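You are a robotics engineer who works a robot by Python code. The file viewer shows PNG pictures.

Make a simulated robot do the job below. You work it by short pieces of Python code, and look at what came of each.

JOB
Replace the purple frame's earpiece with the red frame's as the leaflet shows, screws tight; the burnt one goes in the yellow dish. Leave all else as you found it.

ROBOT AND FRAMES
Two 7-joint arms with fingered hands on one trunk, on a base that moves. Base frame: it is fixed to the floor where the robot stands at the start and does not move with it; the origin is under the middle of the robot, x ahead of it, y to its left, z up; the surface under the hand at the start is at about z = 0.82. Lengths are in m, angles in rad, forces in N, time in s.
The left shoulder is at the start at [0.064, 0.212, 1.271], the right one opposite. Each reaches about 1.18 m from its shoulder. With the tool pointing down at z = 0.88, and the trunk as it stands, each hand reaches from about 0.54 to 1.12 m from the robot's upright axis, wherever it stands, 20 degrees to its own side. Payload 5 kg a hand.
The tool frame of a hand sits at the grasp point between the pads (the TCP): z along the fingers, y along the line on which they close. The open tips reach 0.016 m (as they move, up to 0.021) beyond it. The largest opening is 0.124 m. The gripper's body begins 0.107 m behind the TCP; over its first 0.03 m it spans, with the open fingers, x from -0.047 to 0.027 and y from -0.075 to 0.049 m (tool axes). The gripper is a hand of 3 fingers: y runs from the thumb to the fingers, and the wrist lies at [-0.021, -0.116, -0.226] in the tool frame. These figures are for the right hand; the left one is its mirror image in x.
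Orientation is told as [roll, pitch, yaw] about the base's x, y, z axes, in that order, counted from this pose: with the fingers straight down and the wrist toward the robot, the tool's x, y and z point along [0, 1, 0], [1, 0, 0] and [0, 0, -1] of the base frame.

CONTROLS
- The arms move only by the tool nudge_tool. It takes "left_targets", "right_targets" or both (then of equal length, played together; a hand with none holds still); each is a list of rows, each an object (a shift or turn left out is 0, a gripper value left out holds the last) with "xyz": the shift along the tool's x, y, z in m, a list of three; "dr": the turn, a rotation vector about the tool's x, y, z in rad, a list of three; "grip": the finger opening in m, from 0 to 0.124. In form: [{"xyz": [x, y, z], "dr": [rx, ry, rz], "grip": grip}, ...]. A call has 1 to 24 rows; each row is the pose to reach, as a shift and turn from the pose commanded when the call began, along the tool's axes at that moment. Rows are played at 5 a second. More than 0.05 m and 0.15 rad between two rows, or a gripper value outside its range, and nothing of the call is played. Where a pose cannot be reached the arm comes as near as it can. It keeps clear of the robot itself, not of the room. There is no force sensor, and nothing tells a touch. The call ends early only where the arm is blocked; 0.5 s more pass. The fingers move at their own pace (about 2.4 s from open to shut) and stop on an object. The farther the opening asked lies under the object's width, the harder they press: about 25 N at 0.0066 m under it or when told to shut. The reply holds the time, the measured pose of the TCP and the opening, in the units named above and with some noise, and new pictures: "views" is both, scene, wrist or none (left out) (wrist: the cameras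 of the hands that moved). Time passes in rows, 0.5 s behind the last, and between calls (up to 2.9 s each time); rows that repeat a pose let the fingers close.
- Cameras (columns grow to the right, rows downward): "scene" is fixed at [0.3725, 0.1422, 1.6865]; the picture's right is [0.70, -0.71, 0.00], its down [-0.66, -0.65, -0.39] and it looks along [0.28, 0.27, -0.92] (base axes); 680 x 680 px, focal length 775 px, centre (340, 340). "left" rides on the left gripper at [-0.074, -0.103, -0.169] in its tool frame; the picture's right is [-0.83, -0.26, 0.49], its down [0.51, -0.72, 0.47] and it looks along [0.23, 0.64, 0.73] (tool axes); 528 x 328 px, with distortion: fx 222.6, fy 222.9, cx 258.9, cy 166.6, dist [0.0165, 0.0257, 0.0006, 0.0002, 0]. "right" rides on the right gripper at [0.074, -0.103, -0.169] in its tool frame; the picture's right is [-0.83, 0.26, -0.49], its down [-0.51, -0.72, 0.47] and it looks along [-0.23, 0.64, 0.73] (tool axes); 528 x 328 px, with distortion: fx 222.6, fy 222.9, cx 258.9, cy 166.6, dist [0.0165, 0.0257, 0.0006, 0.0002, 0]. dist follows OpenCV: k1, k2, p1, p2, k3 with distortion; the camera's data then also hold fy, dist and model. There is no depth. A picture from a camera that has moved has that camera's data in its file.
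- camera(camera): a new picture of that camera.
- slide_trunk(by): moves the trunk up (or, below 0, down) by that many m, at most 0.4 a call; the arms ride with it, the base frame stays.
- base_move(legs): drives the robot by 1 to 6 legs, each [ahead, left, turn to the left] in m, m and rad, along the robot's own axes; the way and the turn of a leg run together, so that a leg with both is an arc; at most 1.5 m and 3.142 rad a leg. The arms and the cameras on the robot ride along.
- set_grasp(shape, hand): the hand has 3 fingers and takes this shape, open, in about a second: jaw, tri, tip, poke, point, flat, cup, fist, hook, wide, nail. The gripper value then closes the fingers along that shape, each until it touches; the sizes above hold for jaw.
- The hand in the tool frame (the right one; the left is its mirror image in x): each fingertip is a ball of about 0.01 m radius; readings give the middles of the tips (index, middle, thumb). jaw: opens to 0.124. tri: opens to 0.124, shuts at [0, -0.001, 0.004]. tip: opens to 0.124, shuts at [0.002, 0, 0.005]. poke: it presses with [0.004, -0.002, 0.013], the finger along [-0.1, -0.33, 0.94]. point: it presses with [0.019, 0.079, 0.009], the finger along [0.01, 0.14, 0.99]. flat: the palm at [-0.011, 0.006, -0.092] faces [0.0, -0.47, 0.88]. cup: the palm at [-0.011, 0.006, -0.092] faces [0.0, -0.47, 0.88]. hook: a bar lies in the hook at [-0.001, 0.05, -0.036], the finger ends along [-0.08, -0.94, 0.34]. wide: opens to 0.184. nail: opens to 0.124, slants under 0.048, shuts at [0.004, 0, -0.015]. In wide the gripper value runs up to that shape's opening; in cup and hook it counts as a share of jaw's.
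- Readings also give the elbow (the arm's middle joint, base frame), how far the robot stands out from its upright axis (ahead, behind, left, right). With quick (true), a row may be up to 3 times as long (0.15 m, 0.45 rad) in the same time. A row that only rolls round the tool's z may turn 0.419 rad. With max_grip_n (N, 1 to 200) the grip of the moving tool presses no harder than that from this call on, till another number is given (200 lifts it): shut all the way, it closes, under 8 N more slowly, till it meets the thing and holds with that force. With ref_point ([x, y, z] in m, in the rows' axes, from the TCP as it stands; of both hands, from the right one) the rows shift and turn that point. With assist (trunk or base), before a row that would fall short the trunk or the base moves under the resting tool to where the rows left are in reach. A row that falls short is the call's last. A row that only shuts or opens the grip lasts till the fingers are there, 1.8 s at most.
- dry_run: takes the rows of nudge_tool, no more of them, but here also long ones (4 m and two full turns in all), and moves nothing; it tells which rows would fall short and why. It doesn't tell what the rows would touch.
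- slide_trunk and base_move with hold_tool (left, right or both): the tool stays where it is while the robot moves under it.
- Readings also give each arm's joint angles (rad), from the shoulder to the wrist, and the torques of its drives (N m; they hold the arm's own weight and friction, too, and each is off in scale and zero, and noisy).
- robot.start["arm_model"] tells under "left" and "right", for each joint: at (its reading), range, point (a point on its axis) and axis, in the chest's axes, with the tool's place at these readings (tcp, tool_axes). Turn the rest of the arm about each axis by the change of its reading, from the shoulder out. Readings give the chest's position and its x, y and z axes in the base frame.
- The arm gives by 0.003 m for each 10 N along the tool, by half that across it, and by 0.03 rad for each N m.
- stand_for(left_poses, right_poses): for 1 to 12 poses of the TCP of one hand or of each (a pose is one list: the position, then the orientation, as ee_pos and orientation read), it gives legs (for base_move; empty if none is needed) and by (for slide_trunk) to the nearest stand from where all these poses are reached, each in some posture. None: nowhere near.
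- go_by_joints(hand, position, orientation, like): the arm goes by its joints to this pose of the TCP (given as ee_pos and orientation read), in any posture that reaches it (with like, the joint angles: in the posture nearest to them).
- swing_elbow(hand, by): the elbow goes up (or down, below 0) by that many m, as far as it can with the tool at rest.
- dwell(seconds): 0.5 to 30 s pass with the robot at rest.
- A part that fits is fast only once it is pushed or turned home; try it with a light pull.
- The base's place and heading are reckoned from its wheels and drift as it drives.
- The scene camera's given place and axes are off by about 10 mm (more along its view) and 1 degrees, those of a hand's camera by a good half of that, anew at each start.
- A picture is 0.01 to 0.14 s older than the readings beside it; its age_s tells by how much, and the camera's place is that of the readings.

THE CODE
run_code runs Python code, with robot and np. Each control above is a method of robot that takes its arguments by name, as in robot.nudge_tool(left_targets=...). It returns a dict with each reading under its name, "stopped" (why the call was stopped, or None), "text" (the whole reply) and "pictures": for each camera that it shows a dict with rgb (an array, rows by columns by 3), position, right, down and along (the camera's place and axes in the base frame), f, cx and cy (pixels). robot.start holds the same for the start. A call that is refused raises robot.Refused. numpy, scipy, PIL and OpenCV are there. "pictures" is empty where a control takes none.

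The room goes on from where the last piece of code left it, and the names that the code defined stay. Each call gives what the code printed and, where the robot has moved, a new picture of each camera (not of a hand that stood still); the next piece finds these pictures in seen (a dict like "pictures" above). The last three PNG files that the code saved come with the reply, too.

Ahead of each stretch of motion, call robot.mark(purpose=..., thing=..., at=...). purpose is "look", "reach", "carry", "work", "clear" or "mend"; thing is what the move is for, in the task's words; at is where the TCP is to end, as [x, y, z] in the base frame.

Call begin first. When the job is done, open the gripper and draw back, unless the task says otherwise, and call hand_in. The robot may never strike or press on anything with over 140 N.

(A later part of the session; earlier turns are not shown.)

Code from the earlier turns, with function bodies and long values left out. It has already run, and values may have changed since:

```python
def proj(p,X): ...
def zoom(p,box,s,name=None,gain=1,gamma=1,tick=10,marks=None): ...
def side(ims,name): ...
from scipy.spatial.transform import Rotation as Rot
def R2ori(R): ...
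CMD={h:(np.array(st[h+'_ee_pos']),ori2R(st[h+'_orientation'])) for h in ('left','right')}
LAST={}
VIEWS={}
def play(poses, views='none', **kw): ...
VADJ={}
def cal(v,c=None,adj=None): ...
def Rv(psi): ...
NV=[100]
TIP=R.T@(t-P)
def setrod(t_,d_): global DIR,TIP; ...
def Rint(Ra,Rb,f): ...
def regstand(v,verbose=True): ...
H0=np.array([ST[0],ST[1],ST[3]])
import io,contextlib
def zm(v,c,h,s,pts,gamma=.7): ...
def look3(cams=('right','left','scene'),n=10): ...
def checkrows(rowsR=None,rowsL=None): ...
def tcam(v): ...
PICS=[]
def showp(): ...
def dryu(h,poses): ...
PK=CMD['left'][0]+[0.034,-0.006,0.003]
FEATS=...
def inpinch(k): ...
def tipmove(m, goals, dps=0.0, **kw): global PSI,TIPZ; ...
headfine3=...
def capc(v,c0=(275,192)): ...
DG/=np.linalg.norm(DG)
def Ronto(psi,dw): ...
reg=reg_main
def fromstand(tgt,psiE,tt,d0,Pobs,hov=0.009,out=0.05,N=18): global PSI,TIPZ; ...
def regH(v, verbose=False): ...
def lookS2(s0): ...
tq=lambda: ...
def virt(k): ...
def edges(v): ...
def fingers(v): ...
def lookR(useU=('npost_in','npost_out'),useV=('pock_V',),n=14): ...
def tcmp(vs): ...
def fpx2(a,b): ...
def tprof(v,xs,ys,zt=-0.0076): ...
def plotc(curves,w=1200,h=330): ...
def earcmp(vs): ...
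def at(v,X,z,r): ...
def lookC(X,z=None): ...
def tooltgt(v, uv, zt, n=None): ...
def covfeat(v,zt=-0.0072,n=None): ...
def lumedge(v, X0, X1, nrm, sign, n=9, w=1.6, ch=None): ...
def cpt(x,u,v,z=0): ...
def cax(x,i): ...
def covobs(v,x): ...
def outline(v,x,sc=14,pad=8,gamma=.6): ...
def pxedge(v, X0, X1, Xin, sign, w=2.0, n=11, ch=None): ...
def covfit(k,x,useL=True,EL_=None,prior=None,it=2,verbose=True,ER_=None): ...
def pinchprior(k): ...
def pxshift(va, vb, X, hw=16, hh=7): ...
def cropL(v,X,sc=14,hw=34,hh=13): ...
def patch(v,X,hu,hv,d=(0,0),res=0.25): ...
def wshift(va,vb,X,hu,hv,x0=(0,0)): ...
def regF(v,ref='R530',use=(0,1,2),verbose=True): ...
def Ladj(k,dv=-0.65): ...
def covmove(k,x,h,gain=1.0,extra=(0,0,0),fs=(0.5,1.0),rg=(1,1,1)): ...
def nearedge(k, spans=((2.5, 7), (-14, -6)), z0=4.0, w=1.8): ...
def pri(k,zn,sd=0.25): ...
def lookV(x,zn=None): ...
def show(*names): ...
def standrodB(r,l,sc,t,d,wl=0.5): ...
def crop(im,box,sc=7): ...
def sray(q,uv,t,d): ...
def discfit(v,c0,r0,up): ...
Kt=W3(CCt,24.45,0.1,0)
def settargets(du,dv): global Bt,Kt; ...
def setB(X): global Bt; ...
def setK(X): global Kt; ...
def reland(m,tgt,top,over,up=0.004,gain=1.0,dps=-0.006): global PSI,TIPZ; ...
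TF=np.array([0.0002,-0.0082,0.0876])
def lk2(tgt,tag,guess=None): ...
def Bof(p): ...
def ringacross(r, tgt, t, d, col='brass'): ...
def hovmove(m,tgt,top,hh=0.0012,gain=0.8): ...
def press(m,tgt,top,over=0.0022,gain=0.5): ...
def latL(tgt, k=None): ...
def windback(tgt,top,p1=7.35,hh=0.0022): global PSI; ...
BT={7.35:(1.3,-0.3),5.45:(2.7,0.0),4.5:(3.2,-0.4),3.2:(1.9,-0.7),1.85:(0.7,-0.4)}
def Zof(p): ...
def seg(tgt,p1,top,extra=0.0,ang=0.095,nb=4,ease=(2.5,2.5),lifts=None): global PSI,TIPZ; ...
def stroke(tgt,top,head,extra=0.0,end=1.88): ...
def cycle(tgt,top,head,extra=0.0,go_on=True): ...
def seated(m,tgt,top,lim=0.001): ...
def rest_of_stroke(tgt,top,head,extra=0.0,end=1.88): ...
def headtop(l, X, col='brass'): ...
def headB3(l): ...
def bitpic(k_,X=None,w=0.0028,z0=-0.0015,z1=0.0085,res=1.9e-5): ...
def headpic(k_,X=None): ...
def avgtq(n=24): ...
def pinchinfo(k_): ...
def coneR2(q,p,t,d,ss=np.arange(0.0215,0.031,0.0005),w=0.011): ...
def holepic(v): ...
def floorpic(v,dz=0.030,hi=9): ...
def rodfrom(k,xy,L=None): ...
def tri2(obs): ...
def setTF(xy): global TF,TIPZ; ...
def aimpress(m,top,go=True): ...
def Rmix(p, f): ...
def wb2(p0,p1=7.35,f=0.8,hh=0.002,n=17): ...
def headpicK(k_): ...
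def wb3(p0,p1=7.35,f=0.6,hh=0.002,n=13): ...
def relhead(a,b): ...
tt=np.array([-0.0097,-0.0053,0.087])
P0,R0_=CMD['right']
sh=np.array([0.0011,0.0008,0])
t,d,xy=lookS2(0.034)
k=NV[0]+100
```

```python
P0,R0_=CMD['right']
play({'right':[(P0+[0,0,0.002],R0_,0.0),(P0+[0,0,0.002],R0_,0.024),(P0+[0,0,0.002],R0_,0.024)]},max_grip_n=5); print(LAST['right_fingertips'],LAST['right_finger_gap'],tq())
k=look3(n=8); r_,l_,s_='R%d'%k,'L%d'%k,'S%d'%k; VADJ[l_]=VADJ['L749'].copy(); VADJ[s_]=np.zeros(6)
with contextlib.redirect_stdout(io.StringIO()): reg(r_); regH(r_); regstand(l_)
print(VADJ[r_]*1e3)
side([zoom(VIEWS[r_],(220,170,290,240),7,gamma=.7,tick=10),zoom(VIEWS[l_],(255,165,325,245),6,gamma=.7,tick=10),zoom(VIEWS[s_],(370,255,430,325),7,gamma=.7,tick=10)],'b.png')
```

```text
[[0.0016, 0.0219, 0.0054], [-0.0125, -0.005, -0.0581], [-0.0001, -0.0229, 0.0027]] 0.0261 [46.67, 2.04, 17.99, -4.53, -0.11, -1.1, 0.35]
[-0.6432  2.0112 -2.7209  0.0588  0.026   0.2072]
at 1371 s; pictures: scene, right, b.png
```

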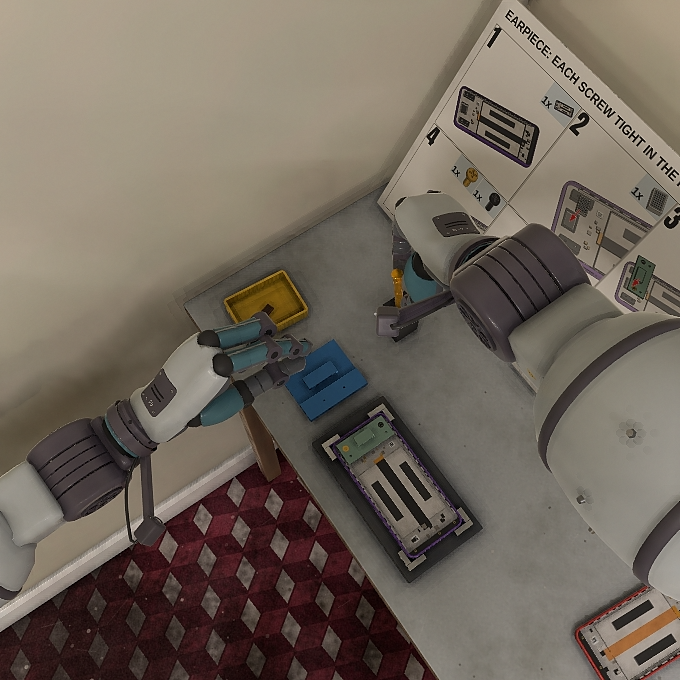

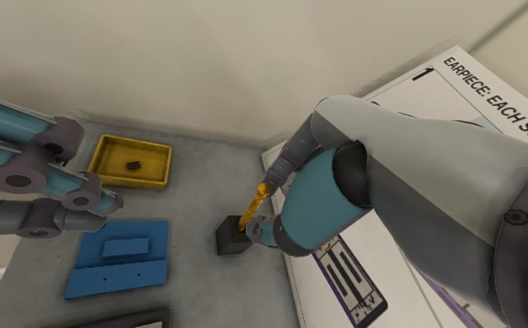

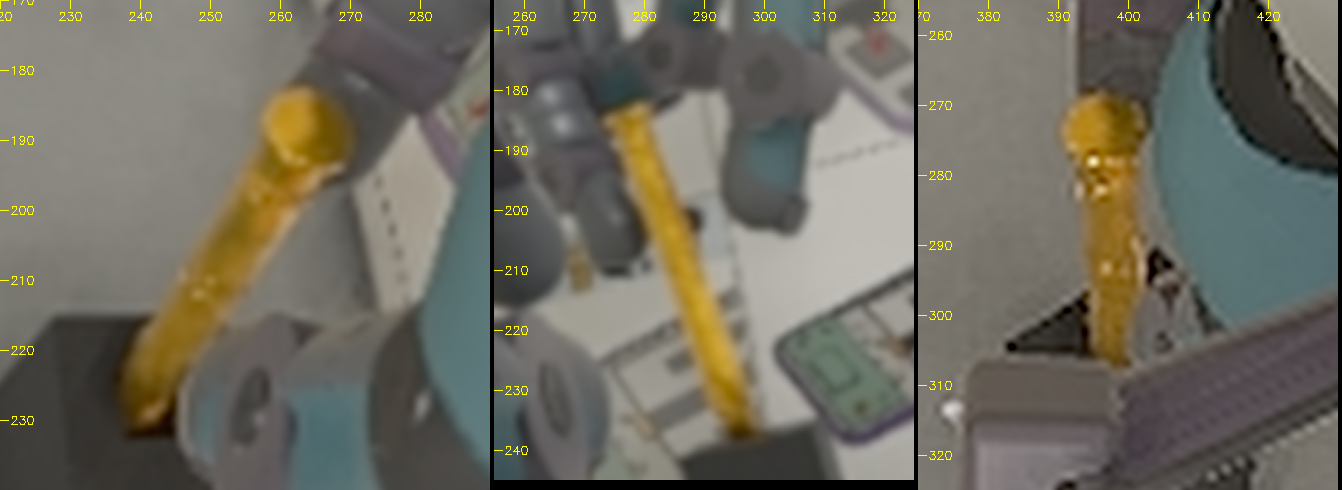

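```python
cR=discfit(r_,(263.8,188.5),6.5,(0.5,-0.85)); cS=discfit(s_,(396.3,273.5),5.8,(0,-1)); print(cR,cS)
C=tri2([(r_,cR[:2]+0.25),(s_,cS[:2]+0.25),(l_,(277,183.8))]); print('cap',np.round((C-H0)*1e3,1))
a_=H0+[-0.0018,0.0018,0]; d=(a_-C)/np.linalg.norm(a_-C); t=C+0.1106*d
t0,d0=standrodB(r_,l_,s_,t,d); s1,s2=sray(cal(r_),cR[:2]+0.25,t0,d0),sray(cal(s_),cS[:2]+0.25,t0,d0); print(s1,s2)
t0=t0+(0.1106-(s1[0]+s2[0])/2)*d0; print(np.round((t0-H0)*1e3,1))
X=np.array([t0-s*d0 for s in(0,.0223,.039,.05,.06,0.0825,0.1106)])
side([zm(v,np.round(proj(cal(v),t0-0.07*d0)),w_,z_,proj(cal(v),X),gamma=.7) for v,w_,z_ in((r_,32,7),(l_,40,6),(s_,28,8))],'a.png')
GP=np.array([0.0014,-0.0008,0.004]); GP2=GP.copy(); setrod(np.array([0.0004,-0.0049,0.086]),DG); TIPZ=TIP.copy()
RG=Ronto(7.2,d0)@Rot.from_rotvec([0,-0.025,0]).as_matrix(); P0,R0_=CMD['right']; bias0=np.array([0.002,-0.0004,-0.0022]); Pg=t0-0.0825*d0-RG@np.array([0.001,-0.0006,0.004])-bias0
rows=[(P0+(Pg-P0)*f,Rint(R0_,RG,fr),g_) for f,fr,g_ in((0.08,0.15,0.03),(0.25,0.42,0.034),(0.5,0.72,0.034),(0.78,0.93,0.031),(0.95,1,0.027),(1,1,0.025))]
print(np.round(R2ori(RG),2),RG.T@d0,[np.round(x[1].T@(t0-0.0825*d0-x[0]-bias0)*1e3,0).tolist() for x in rows],[np.round(x[1].T@(t0-0.11*d0-x[0]-bias0)*1e3,0).tolist() for x in rows])
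c=checkrows(rows,None); txt=dryu('right',rows); print(txt)
if c>0.012 and 'every row' in txt and np.linalg.norm((t0-H0)[:2])<0.005:
    robot.mark(purpose='mend',thing='screwdriver',at=[float(x) for x in Pg])
    r=play({'right':rows},max_grip_n=5); k=look3(('right','left'),10)
    with contextlib.redirect_stdout(io.StringIO()): reg('R%d'%k)
    tt,dt,g=inpinch(k); print(LAST['right_fingertips'],LAST['right_finger_gap'],np.round(capc('R%d'%k),1),np.round(capc('R447'),1),np.round(VADJ['R%d'%k]*1e3,1))
    side([zoom(VIEWS['R%d'%k_],(225,175,290,235),7,gamma=.7,tick=10,marks=proj(tcam('R%d'%k_),GP)) for k_ in(695,k)]+[zoom(VIEWS['L%d'%k],(260,165,320,225),7,gamma=.7)],'b.png')
```

```text
[263.3728 189.459    6.8293] [396.4569 273.64     5.8581]
cap [-7.8  8.8 80.7]
tip-hole [  1.6   0.5 -29.1] lean [ 0.081 -0.079] grip point [0.6875 0.3646 0.9252] res [[-0.4, 0.4, -0.3], [0.0, -0.1, 0.0]]
(0.1085, 0.04) (0.1098, 0.43)
[  1.7   0.4 -30.6]
[-0.12 -0.05  0.92] [ 0.01  -0.062  0.998] [[8.0, -0.0, 6.0], [7.0, -0.0, 5.0], [5.0, -0.0, 5.0], [3.0, -0.0, 4.0], [1.0, -1.0, 4.0], [1.0, -1.0, 4.0]] [[13.0, 2.0, -21.0], [10.0, 2.0, -22.0], [7.0, 1.0, -23.0], [3.0, 1.0, -23.0], [1.0, 1.0, -23.0], [1.0, 1.0, -23.0]]
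hands 0.091 room R [0.097 0.32  0.107] L [0.055 0.586 0.035] err 0.000 0.000 end R [ 2.17 -0.05 -2.04  1.4  -1.96  0.63 -2.3   1.33] L [-0.    0.59  0.14  2.04  0.41  0.24  0.42  0.89]
every row is in reach
751 tool tip [ 1.9 -5.5 88.1] dir [ 0.007 -0.06   0.998] at pinch [ 1.3  -0.52] pinchx [0.85, 0.23] true-cmd [ 2.1 -0.5 -0.4]
[[0.0016, 0.0219, 0.0054], [-0.0122, -0.0045, -0.0556], [-0.0001, -0.0235, 0.0046]] 0.0232 [275.8 196.7   7.1] [274.3 194.2   7.1] [-0.2  1.7 -0.5  0.1 -0.  -0.1]
at 1373 s; pictures: scene, right, a.png, b.png
```

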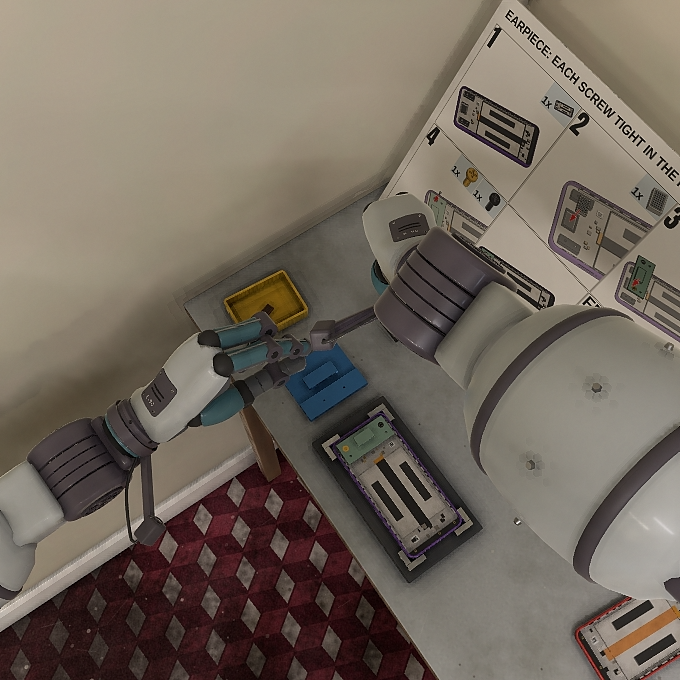

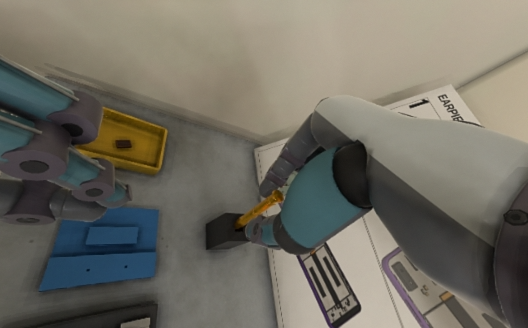

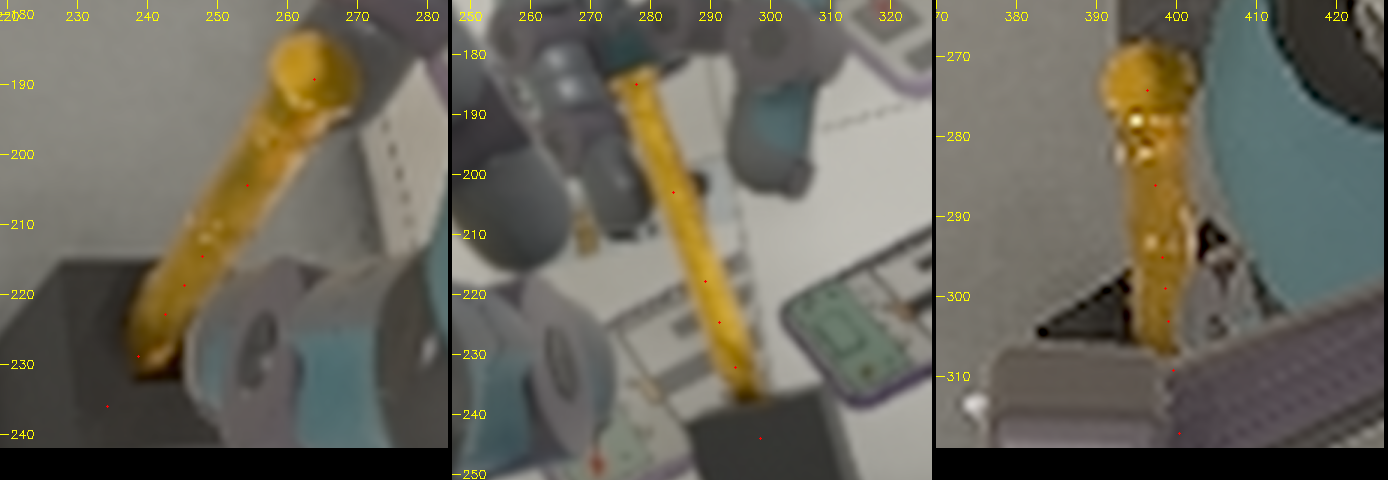

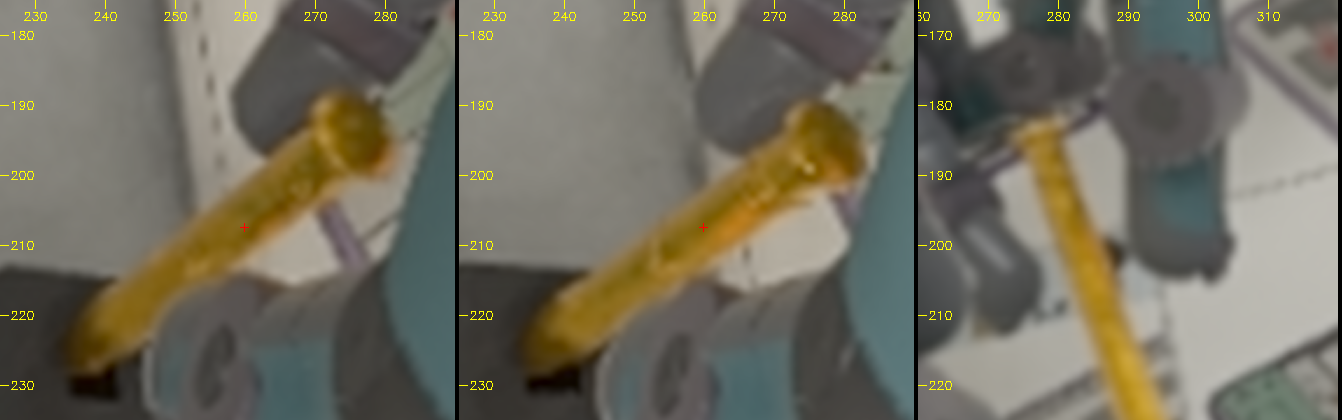

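```python
P0,R0_=CMD['right']
r=play({'right':[(P0,R0_,0.0)]},max_grip_n=5); print(LAST['right_fingertips'],LAST['right_finger_gap'])
r=play({'right':[(P0,R0_,0.0)]},max_grip_n=11); print(LAST['right_fingertips'],LAST['right_finger_gap'])
k=look3(('right','left'),12)
with contextlib.redirect_stdout(io.StringIO()): reg('R%d'%k)
tt,dt,g=inpinch(k); print([np.round(capc('R%d'%k_),1) for k_ in(646,k)],pinchinfo(k))
side([zoom(VIEWS['R%d'%k_],(225,175,290,235),7,gamma=.7,tick=10,marks=proj(tcam('R%d'%k_),GP)) for k_ in(646,k)]+[zoom(VIEWS['L%d'%k],(260,165,320,225),7,gamma=.7)],'a.png')
```

```text
[[0.0036, 0.0114, 0.0059], [-0.0118, -0.0046, -0.0637], [-0.0009, -0.0138, 0.0039]] 0.0017
[[0.0029, 0.011, 0.0052], [-0.0118, -0.0026, -0.0702], [-0.0016, -0.0136, 0.0023]] 0.0028
752 tool tip [ 1.2 -5.7 85.6] dir [ 0.008 -0.059  0.998] at pinch [ 0.57 -0.9 ] pinchx [0.78, 0.15] true-cmd [ 1.9  0.  -3. ]
[array([275.5, 196.7,   7.1]), array([276.9, 195.5,   6.9])] (np.float64(0.35741904136759056), 0.6499999999999999, array([276.9015, 195.4627,   6.9295]))
at 1376 s; pictures: scene, right, a.png
```

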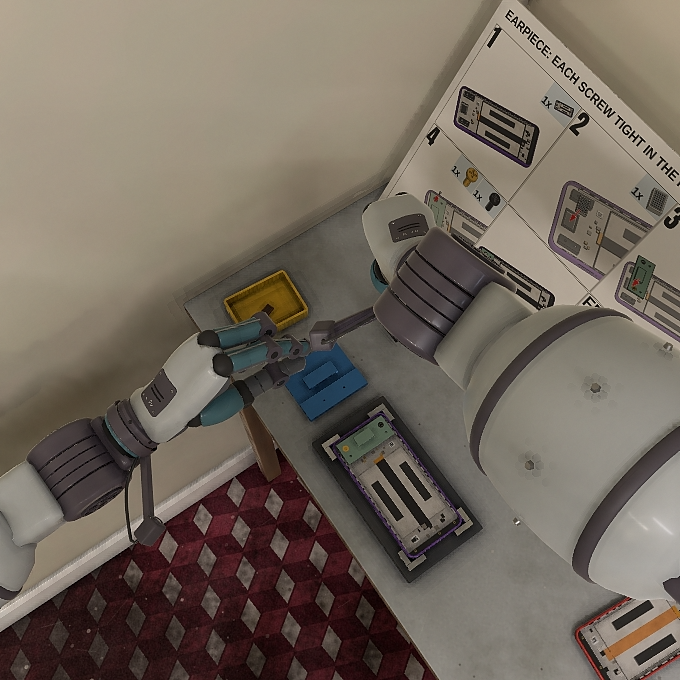

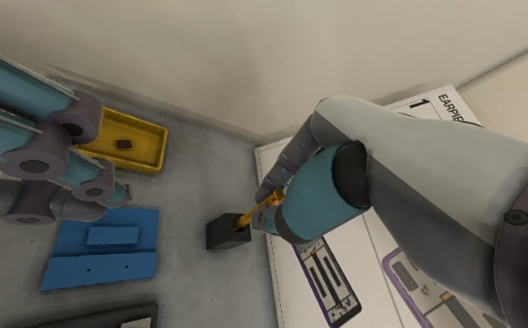

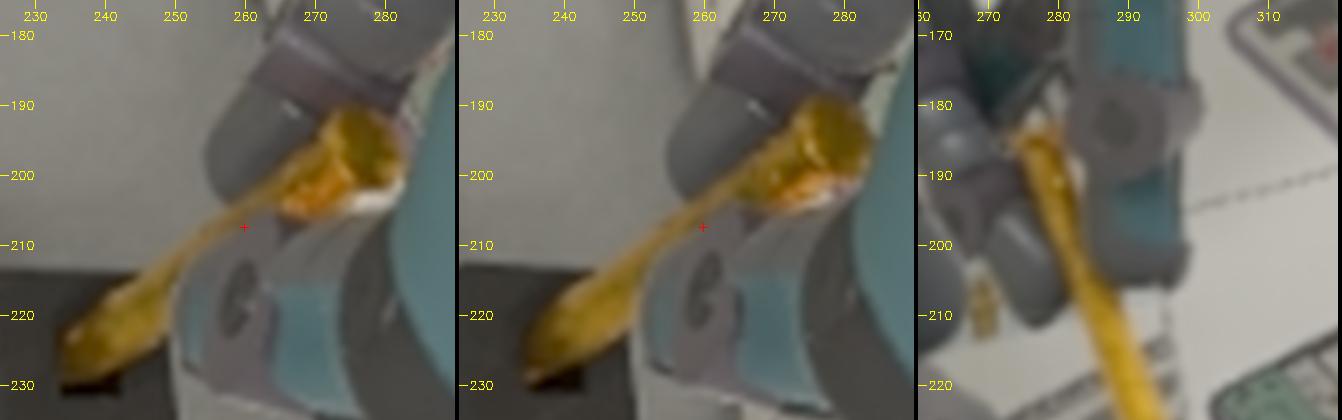

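```python
GP=np.array([0.0006,-0.0009,0.004]); GP2=GP.copy(); LR='L449'; FEATL=FEATS
fromstand(Kt,7.35,np.array([0.0002,-0.0062,0.0865]),d0,PK,N=12,out=0.05,hov=0.006)
TZ=0.0865; setTF((0.2,-6.2)); PICS.clear(); m=lk2(Kt,'over'); k=NV[0]+100; l='L%d'%k; headfine3(l); relhead('L745',l); showp(); print(LAST['right_fingertips'], LAST['right_finger_gap'], LAST['stopped'], pinchinfo(k)); side([headpicK(745),headpicK(k)],'b.png')
```

```text
hands 0.041 room R [0.094 0.32  0.109] L [0.048 0.585 0.033] err 0.000 0.000 end R [ 2.13  0.22 -1.94  1.78 -2.04  0.62 -2.34  1.31] L [0.25 0.59 0.02 1.89 0.4  0.19 0.42 0.87]
over   753 t1380 psi 7.35 tip [-0.4 -2.   5.6] tool [ 1.1 -8.2 85.7] pinch [ 0.5 -0.5] bias [ 2.4 -1.8 -3.9] lean [-0.026 -0.018] el 1.31 q6 0.62
       lumped [ 0.6 -3.2 -3.2] tool norm [ 0.8 -7.9] cap [276.4 195.3] tq 42.47 20.39
L753 head (array([ 0.13, -1.4 ]), np.float64(0.955)) shank 0.15 ring (array([0.15, 0.19]), np.float64(0.948)) frame (array([0.08, 0.11]), np.float64(0.985))
L745 L753 head -0.01 ring 0.07 frame -0.05 low -0.11 -> 0.02
[[0.0025, 0.0101, 0.0051], [-0.0125, -0.0025, -0.0716], [0.0003, -0.0126, 0.004]] 0.0012 None (np.float64(0.9674683025324866), 1.4, array([276.351 , 195.3125,   7.1435]))
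at 1380 s; pictures: scene, right, left, a.png, b.png
```

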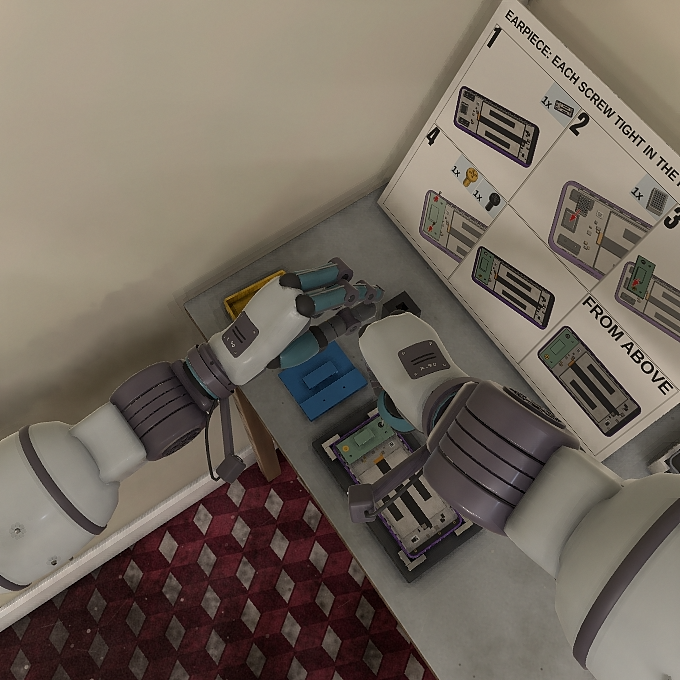

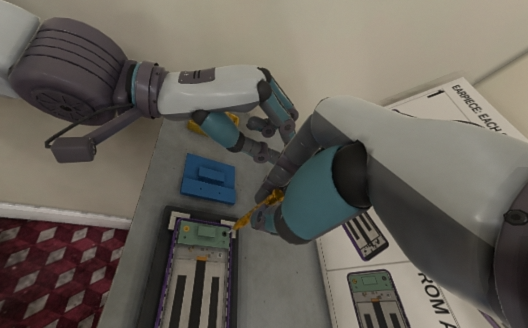

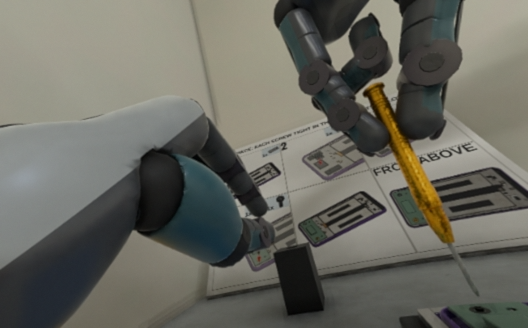

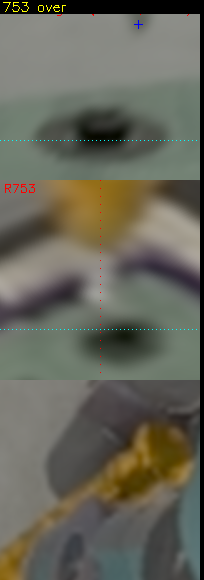

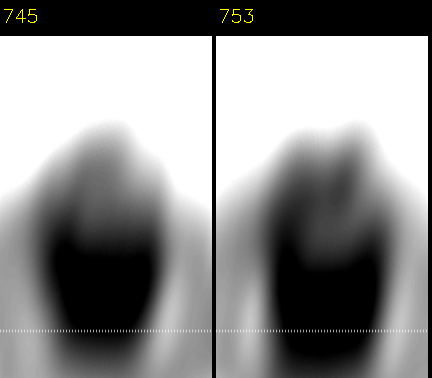

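```python
TZ=0.0862; setTF((0.8,-7.9)); top=0.0009
BT.clear(); BT.update({7.35:(1.6,-1.2),5.45:(2.7,0.0),4.5:(3.3,-0.5),3.2:(2.0,-0.7),1.85:(0.8,-0.4)})
robot.mark(purpose='work',thing='black screw',at=[float(x) for x in Kt+[0,0,0.088]])
P0,R0_=CMD['right']; c0=P0+R0_@TF; g=np.r_[Kt[:2]-Bof(7.35),Kt[2]+top+0.0016+0.0026]; rows=[]
for f,fz in((0.35,0.1),(0.75,0.4),(1,0.75),(1,1)):
    Rr=Rint(R0_,Rv(7.35),f); c=c0+(g-c0)*np.array([f,f,fz]); rows.append((c-Rr@TF,Rr,None))
play({'right':rows}); PSI=7.35; m=lk2(Kt,'hover',Kt+[0,0,top+0.0016]); k=NV[0]+100; headfine3('L%d'%k); showp(); side([bitpic(k,Kt),headpicK(k)],'b.png')
```

```text
hover  754 t1381 psi 7.35 tip [-0.6  0.3  2.6] tool [ 2.  -8.2 85.9] pinch [ 0.6 -0.3] bias [ 2.1 -1.1 -2.7] lean [-0.021 -0.002] el 1.30 q6 0.62
       lumped [ 1.  -0.9 -2.5] tool norm [ 1.9 -8.1] cap [276.3 195.3] tq 42.24 19.85
L754 head (array([ 0.13, -1.36]), np.float64(0.935)) shank 0.33 ring (array([0.04, 0.2 ]), np.float64(0.95)) frame (array([0.12, 0.23]), np.float64(0.989))
at 1381 s; pictures: scene, right, a.png, b.png
```

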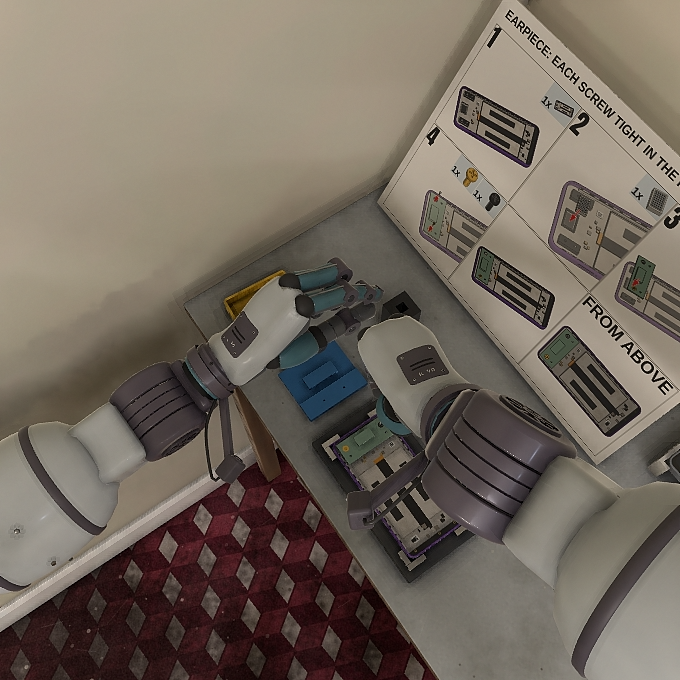

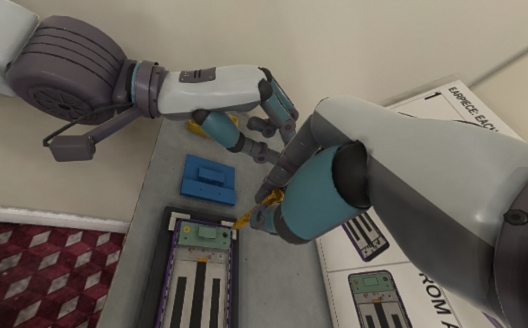

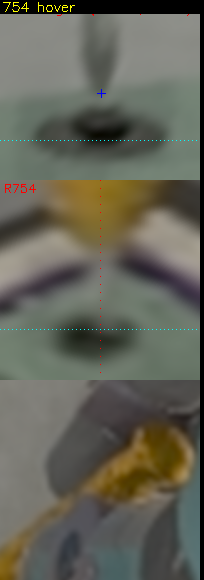

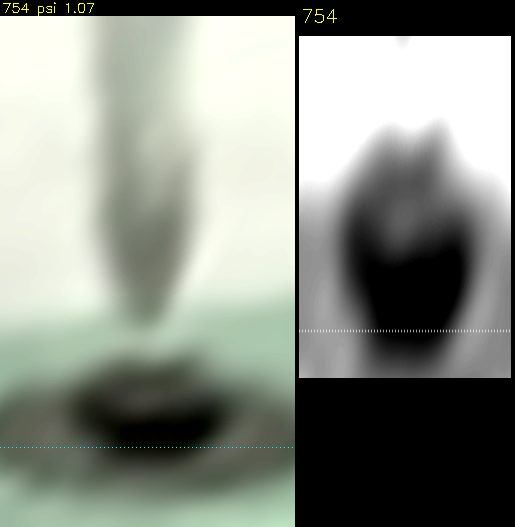

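```python
setTF((1.5,-8.0)); m=press(m,Kt,top,over=0.0029,gain=0.4); k=NV[0]+100; headfine3('L%d'%k); pics=[bitpic(k,Kt)]; print(LAST['right_fingertips'])
for p1 in(6.4,5.45):
    if not seated(m,Kt,top,0.0008): print('stop'); break
    seg(Kt,p1,top,extra=0.0003,ang=0.08); m=lk2(Kt,'turn',Kt+[0,0,top]); k=NV[0]+100; headfine3('L%d'%k); pics.append(bitpic(k,Kt)); print(LAST['right_fingertips'],LAST['right_joint torques'],np.round(pinchinfo(k)[0],1))
showp(); side(pics,'b.png')
```

```text
press  755 t1382 psi 7.35 tip [-0.8  0.4  1.2] tool [ 1.7 -8.2 85.4] pinch [ 0.8 -0.6] bias [ 1.5 -0.9 -0. ] lean [-0.014  0.   ] el 1.29 q6 0.62
       lumped [ 1.3 -1.   0.7] tool norm [ 1.5 -7.9] cap [276.2 195.3] tq 39.57 17.84
L755 head (array([ 0.16, -1.47]), np.float64(0.913)) shank 0.21 ring (array([0.04, 0.14]), np.float64(0.949)) frame (array([0.12, 0.13]), np.float64(0.991))
[[0.0025, 0.0101, 0.0051], [-0.0125, -0.0025, -0.0716], [0.0003, -0.0126, 0.004]]
turn   756 t1385 psi 6.40 tip [-4.   3.3  1.9] tool [  4.1 -11.8  85.1] pinch [0.6 0.6] bias [2.2 0.5 0.7] lean [-0.07   0.024] el 1.25 q6 1.45
       lumped [-1.9  2.7  1.4] tool norm [  3.8 -11.4] cap [276.1 194.7] tq 36.68 16.57
L756 head (array([ 0.2 , -1.68]), np.float64(0.934)) shank 0.15 ring (array([-0.03,  0.02]), np.float64(0.925)) frame (array([0.1, 0.1]), np.float64(0.988))
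[[0.0025, 0.0101, 0.0051], [-0.0125, -0.0025, -0.0716], [0.0003, -0.0126, 0.004]] [36.68, 0.68, 16.57, 0.05, -0.28, 0.32, 0.2] 1.6
stop
at 1385 s; pictures: scene, right, a.png, b.png
```

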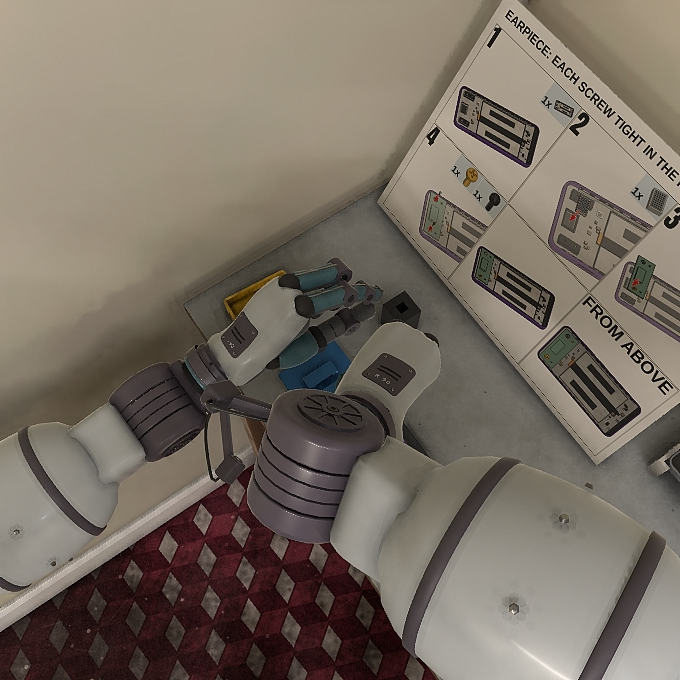

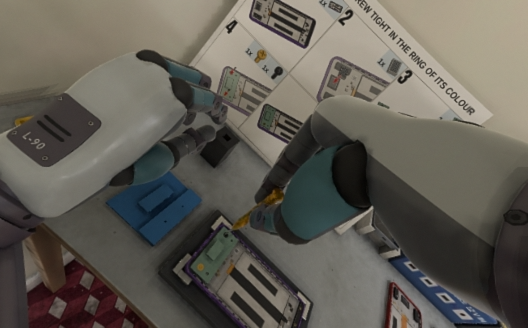

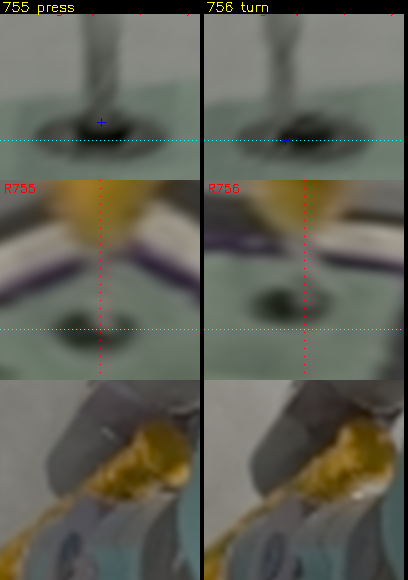

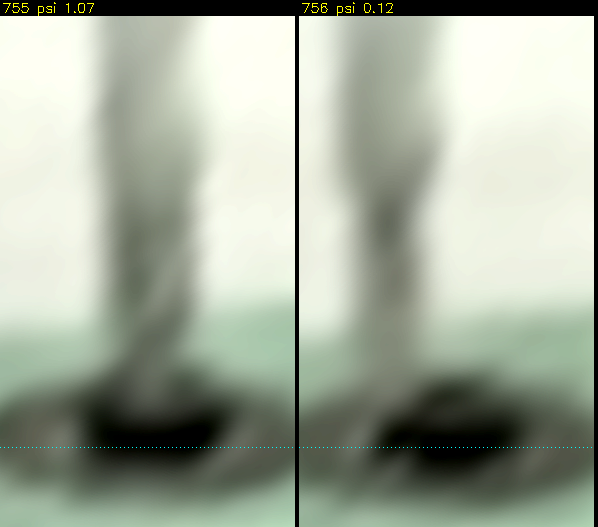

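```python
robot.mark(purpose='mend',thing='black screw',at=[float(x) for x in Kt+[0,0,0.089]])
setTF((2.0,-8.6)); BT[7.35]=(1.3,-1.0); rows=wb3(6.4,hh=0.0022,f=0.0,n=7); r=play({'right':rows},quick=True); PSI=7.35
m=lk2(Kt,'back',Kt+[0,0,top+0.002]); k=NV[0]+100; headfine3('L%d'%k); relhead('L753','L%d'%k); print(pinchinfo(k),LAST['right_fingertips'],LAST['stopped']); showp(); side([bitpic(k,Kt),headpicK(753),headpicK(k)],'b.png')
```

```text
back   757 t1387 psi 7.35 tip [0.2 1.1 3.7] tool [ 2.9 -7.8 86.9] pinch [1. 0.] bias [ 1.9 -1.1 -1.3] lean [-0.008  0.002] el 1.30 q6 0.63
       lumped [ 1.5  0.1 -2. ] tool norm [ 3.1 -8.1] cap [276.1 195.1] tq 41.49 19.2
L757 head (array([ 0.25, -1.39]), np.float64(0.943)) shank 0.23 ring (array([0.09, 0.17]), np.float64(0.941)) frame (array([0.09, 0.15]), np.float64(0.994))
L753 L757 head 0.02 ring 0.01 frame 0.05 low 0.03 -> -0.01
(np.float64(1.8905093609590191), 2.0500000000000003, array([276.1064, 195.0944,   6.9594])) [[0.0025, 0.0101, 0.0051], [-0.0125, -0.0025, -0.0716], [0.0016, -0.013, 0.0044]] None
at 1387 s; pictures: scene, right, a.png, b.png
```

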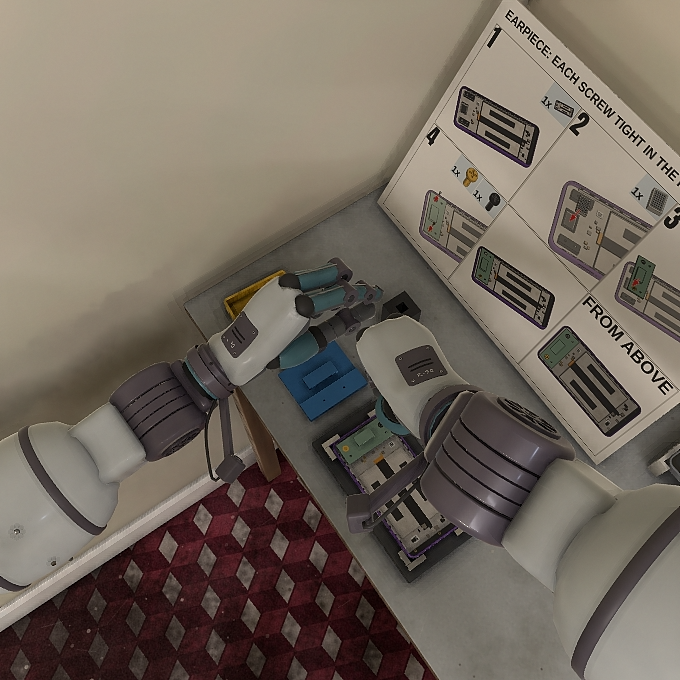

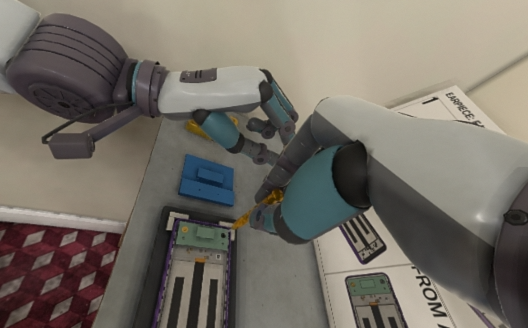

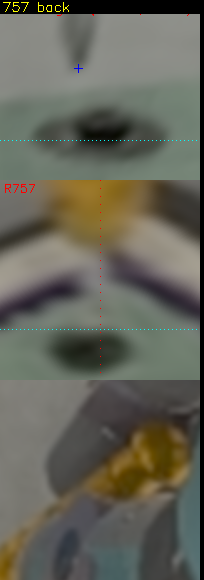

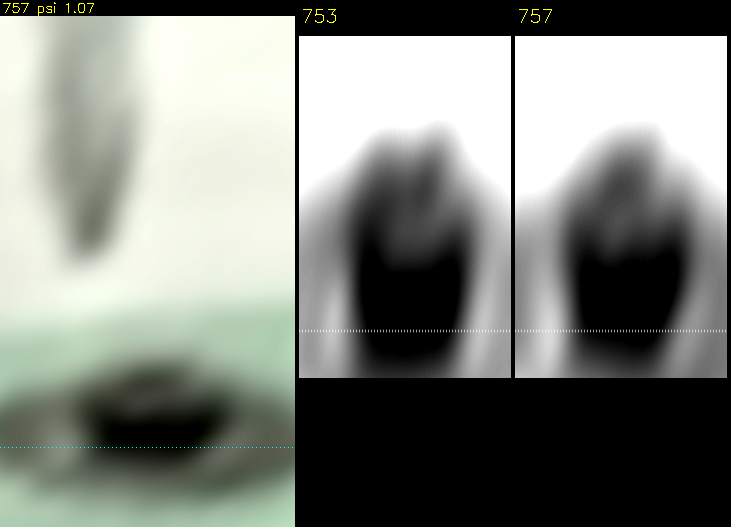

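```python
Ka=Kt+np.array([0.0002,-0.0003,0]); setTF((3.0,-8.1))
robot.mark(purpose='work',thing='black screw',at=[float(x) for x in Kt+[0,0,0.088]])
def hov2(m,hh,gain):
    t=m[0]; e=(Ka-t)*gain; e[2]=0; h=t[2]-Kt[2]-top; dz=min(0,hh-h)
    tipmove(m,[t+e+[0,0,dz*0.5],t+e+[0,0,dz]]); return lk2(Kt,'hover',Kt+[0,0,top+hh])
m=hov2(m,0.0013,0.7)
if np.linalg.norm((m[0]-Ka)[:2])>0.0004: m=hov2(m,0.0011,0.7)
k=NV[0]+100; headfine3('L%d'%k); showp(); side([bitpic(k,Kt),headpicK(k)],'b.png')
```

```text
hover  758 t1388 psi 7.35 tip [ 0.2 -1.   1.3] tool [ 2.9 -7.9 86.4] pinch [1. 0.] bias [ 1.9 -2.1 -2.8] lean [-0.006 -0.   ] el 1.29 q6 0.63
       lumped [ 2.1 -2.  -3. ] tool norm [ 2.9 -8. ] cap [276.3 194.9] tq 43.07 19.33
hover  759 t1388 psi 7.35 tip [-0.2  0.1  1.4] tool [ 2.8 -8.4 86.4] pinch [ 1.4 -0. ] bias [ 1.7 -1.  -2.6] lean [-0.003 -0.009] el 1.30 q6 0.63
       lumped [ 1.8 -1.4 -2.8] tool norm [ 2.8 -8.5] cap [275.6 194.8] tq 41.93 19.24
L759 head (array([ 0.16, -1.39]), np.float64(0.934)) shank 0.3 ring (array([0.02, 0.15]), np.float64(0.938)) frame (array([0.13, 0.17]), np.float64(0.988))
at 1388 s; pictures: scene, a.png, b.png
```

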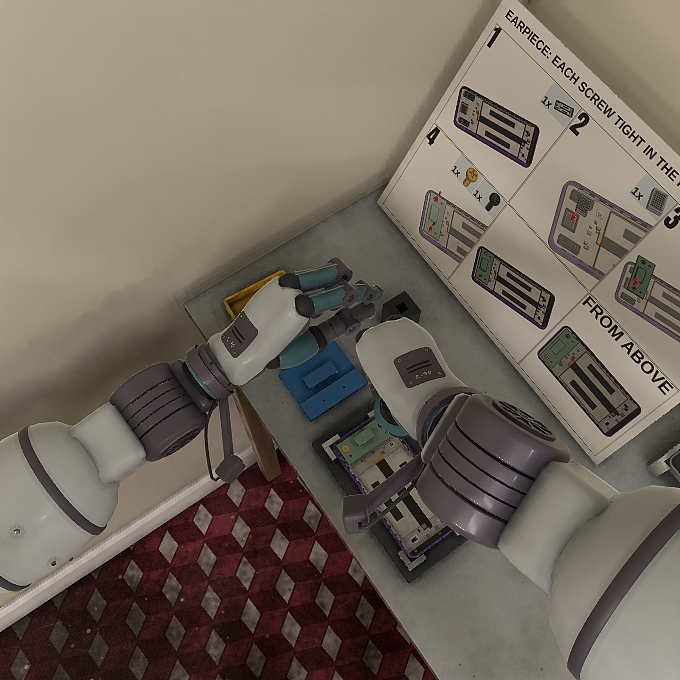

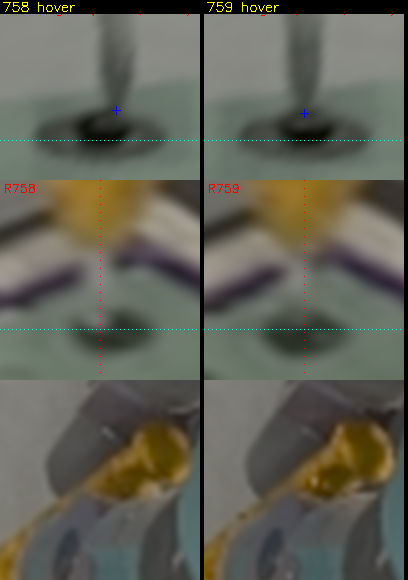

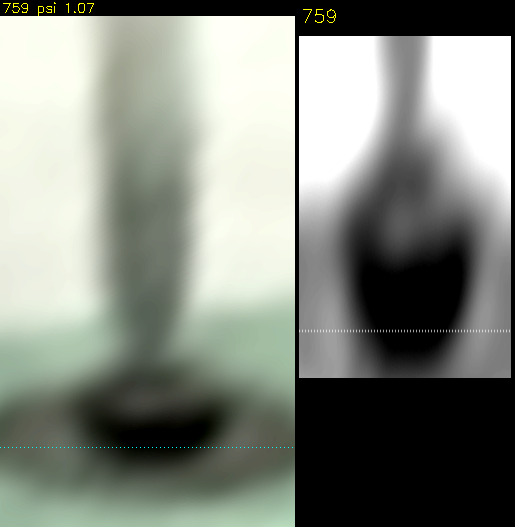

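```python
setTF((2.8,-8.4)); BT.update({7.35:(1.6,-1.1),6.4:(2.2,-0.4),5.45:(2.9,-0.1),4.5:(3.6,-0.8)})
t=m[0]; e=np.array([0.00025,-0.00015,0]); h=t[2]-Kt[2]-top
tipmove(m,[t+e,t+e+[0,0,-h-0.0013],t+e+[0,0,-h-0.0027]]); m=lk2(Kt,'press',Kt+[0,0,top]); k=NV[0]+100; headfine3('L%d'%k); pics=[bitpic(k,Kt)]
def steer(m,p1,gain=0.6):
    # take the last seen offset out of the table for the stretch ahead
    e=(m[0]-Ka)[:2]*1e3*gain
    for p in BT:
        if p<PSI+0.3: BT[p]=tuple(np.array(BT[p])+e)
for p1 in(6.9,6.3):
    if np.linalg.norm((m[0]-Ka)[:2])>0.00085 or m[0][2]-Kt[2]<0.0004: print('stop'); break
    if PSI<7.3: steer(m,p1)
    seg(Kt,p1,top,extra=0.0001,ang=0.08); m=lk2(Kt,'turn',Kt+[0,0,top]); k=NV[0]+100; headfine3('L%d'%k); pics.append(bitpic(k,Kt)); print(LAST['right_fingertips'],LAST['right_joint torques'],np.round(pinchinfo(k)[0],1))
showp(); side(pics,'b.png')
```

```text
press  760 t1389 psi 7.35 tip [1.8 3.2 0. ] tool [ 2.7 -4.4 87.1] pinch [0.9 0.4] bias [ 1.4 -1.3 -0.5] lean [0.014 0.033] el 1.29 q6 0.63
       lumped [ 3.5  2.2 -1. ] tool norm [ 2.9 -4.7] cap [275.6 195.9] tq 39.2 17.97
L760 head (array([ 0.12, -1.41]), np.float64(0.947)) shank 0.23 ring (array([-1.14,  0.55]), np.float64(0.57)) frame (array([0.11, 0.16]), np.float64(0.986))
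stop
at 1389 s; pictures: scene, a.png, b.png
```

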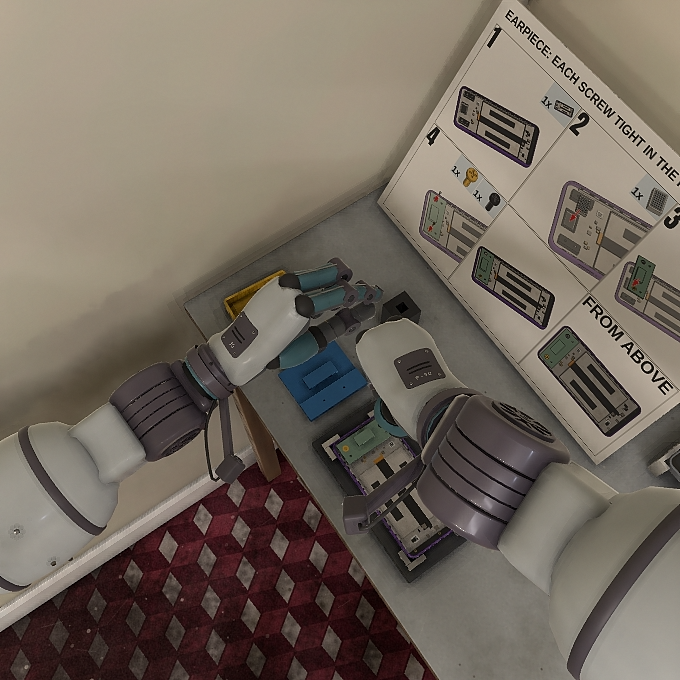

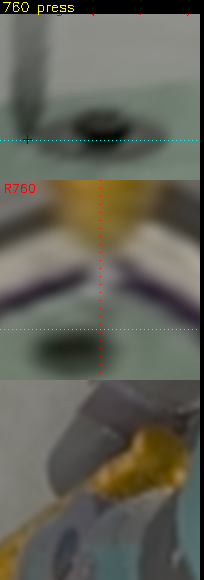

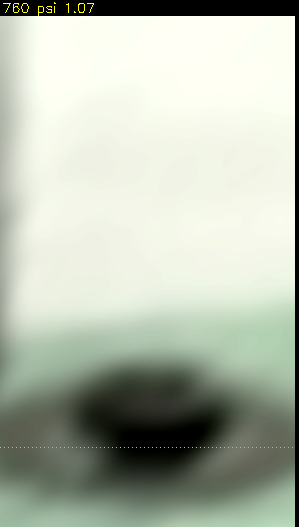

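```python
robot.mark(purpose='mend',thing='black screw',at=[float(x) for x in Kt+[0,0,0.089]])
P0,R0_=CMD['right']; play({'right':[(P0+[0,0,z*1e-3],R0_,None) for z in(2.5,5,5.6)]})
m=lk2(Kt,'lift',Kt+[0,0,top+0.002]); k=NV[0]+100; print(pinchinfo(k), LAST['right_fingertips']); showp()
side([zoom(VIEWS['L%d'%j],(345,55,465,175),4,gamma=.7) for j in(702,739,k)],'b.png')
```

```text
lift   761 t1390 psi 7.35 tip [1.6 3.  3.1] tool [ 2.7 -4.8 86.5] pinch [1.1 0.1] bias [ 1.4 -1.  -3.5] lean [0.014 0.031] el 1.29 q6 0.64
       lumped [ 3.2  2.1 -3.5] tool norm [ 2.8 -4.9] cap [275.5 195.9] tq 43.42 19.55
(np.float64(2.2042804788656034), 2.5, array([275.4545, 195.8733,   7.2215])) [[0.0034, 0.0099, 0.0052], [-0.0125, -0.0025, -0.0716], [0.0016, -0.013, 0.0044]]
at 1390 s; pictures: scene, right, a.png, b.png
```

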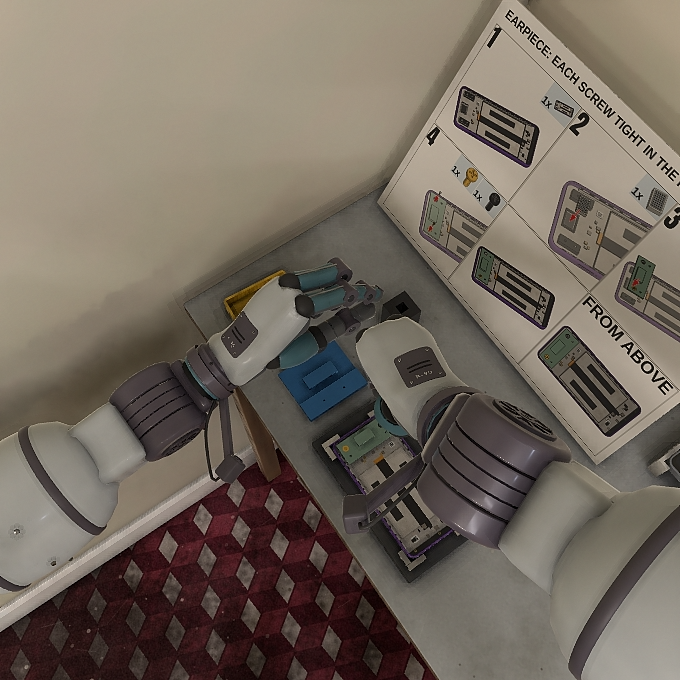

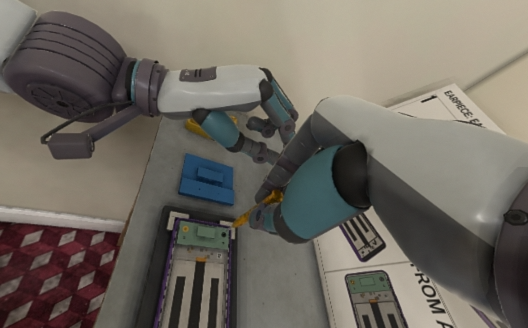

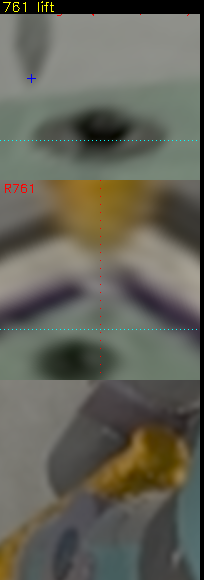

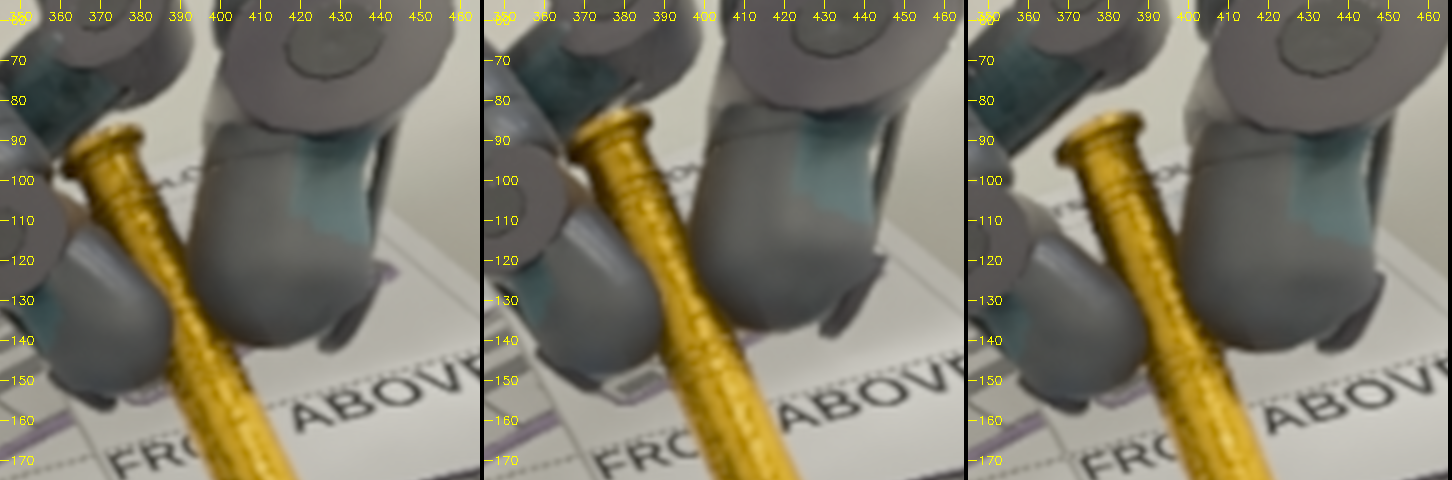

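```python
GP=np.array([0.0014,-0.0003,0.004]); GP2=GP.copy(); TZ=0.0867; setTF((2.8,-4.9)); BT.update({7.35:(1.6,-1.1),6.4:(2.2,-0.4),5.45:(2.9,-0.1),4.5:(3.6,-0.8)})
robot.mark(purpose='work',thing='black screw',at=[float(x) for x in Kt+[0,0,0.088]])
P0,R0_=CMD['right']; c0=P0+R0_@TF; g=np.r_[Ka[:2]-Bof(7.35),Kt[2]+top+0.002+0.0028]; rows=[]
for f,fz in((0.35,0),(0.75,0.3),(1,0.7),(1,1)):
    Rr=Rint(R0_,Rv(7.35),f); c=c0+(g-c0)*np.array([f,f,fz]); rows.append((c-Rr@TF,Rr,None))
play({'right':rows}); m=lk2(Kt,'hover',Kt+[0,0,top+0.002])
if 0.0005<np.linalg.norm((m[0]-Ka)[:2])<0.003: m=hov2(m,0.0018,0.6)
k=NV[0]+100; headfine3('L%d'%k); showp(); side([bitpic(k,Kt),headpicK(k)],'b.png')
```

```text
hover  762 t1391 psi 7.35 tip [-0.3 -0.2  3.4] tool [ 2.9 -4.9 86.8] pinch [ 1.3 -0.1] bias [ 1.1 -1.1 -2.2] lean [-0.005  0.001] el 1.31 q6 0.64
       lumped [ 1.1 -1.  -2.3] tool norm [ 2.9 -4.9] cap [275.5 195.9] tq 43.84 19.75
hover  763 t1392 psi 7.35 tip [-0.3 -0.   3.6] tool [ 3.1 -4.8 86.8] pinch [ 1.3 -0.1] bias [ 1.  -1.  -1.3] lean [-0.006  0.002] el 1.30 q6 0.64
       lumped [ 0.8 -0.8 -1.4] tool norm [ 3.1 -4.8] cap [275.5 195.9] tq 41.86 19.14
L763 head (array([ 0.07, -1.37]), np.float64(0.943)) shank 0.22 ring (array([0.08, 0.16]), np.float64(0.947)) frame (array([0.13, 0.21]), np.float64(0.988))
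at 1392 s; pictures: scene, a.png, b.png
```

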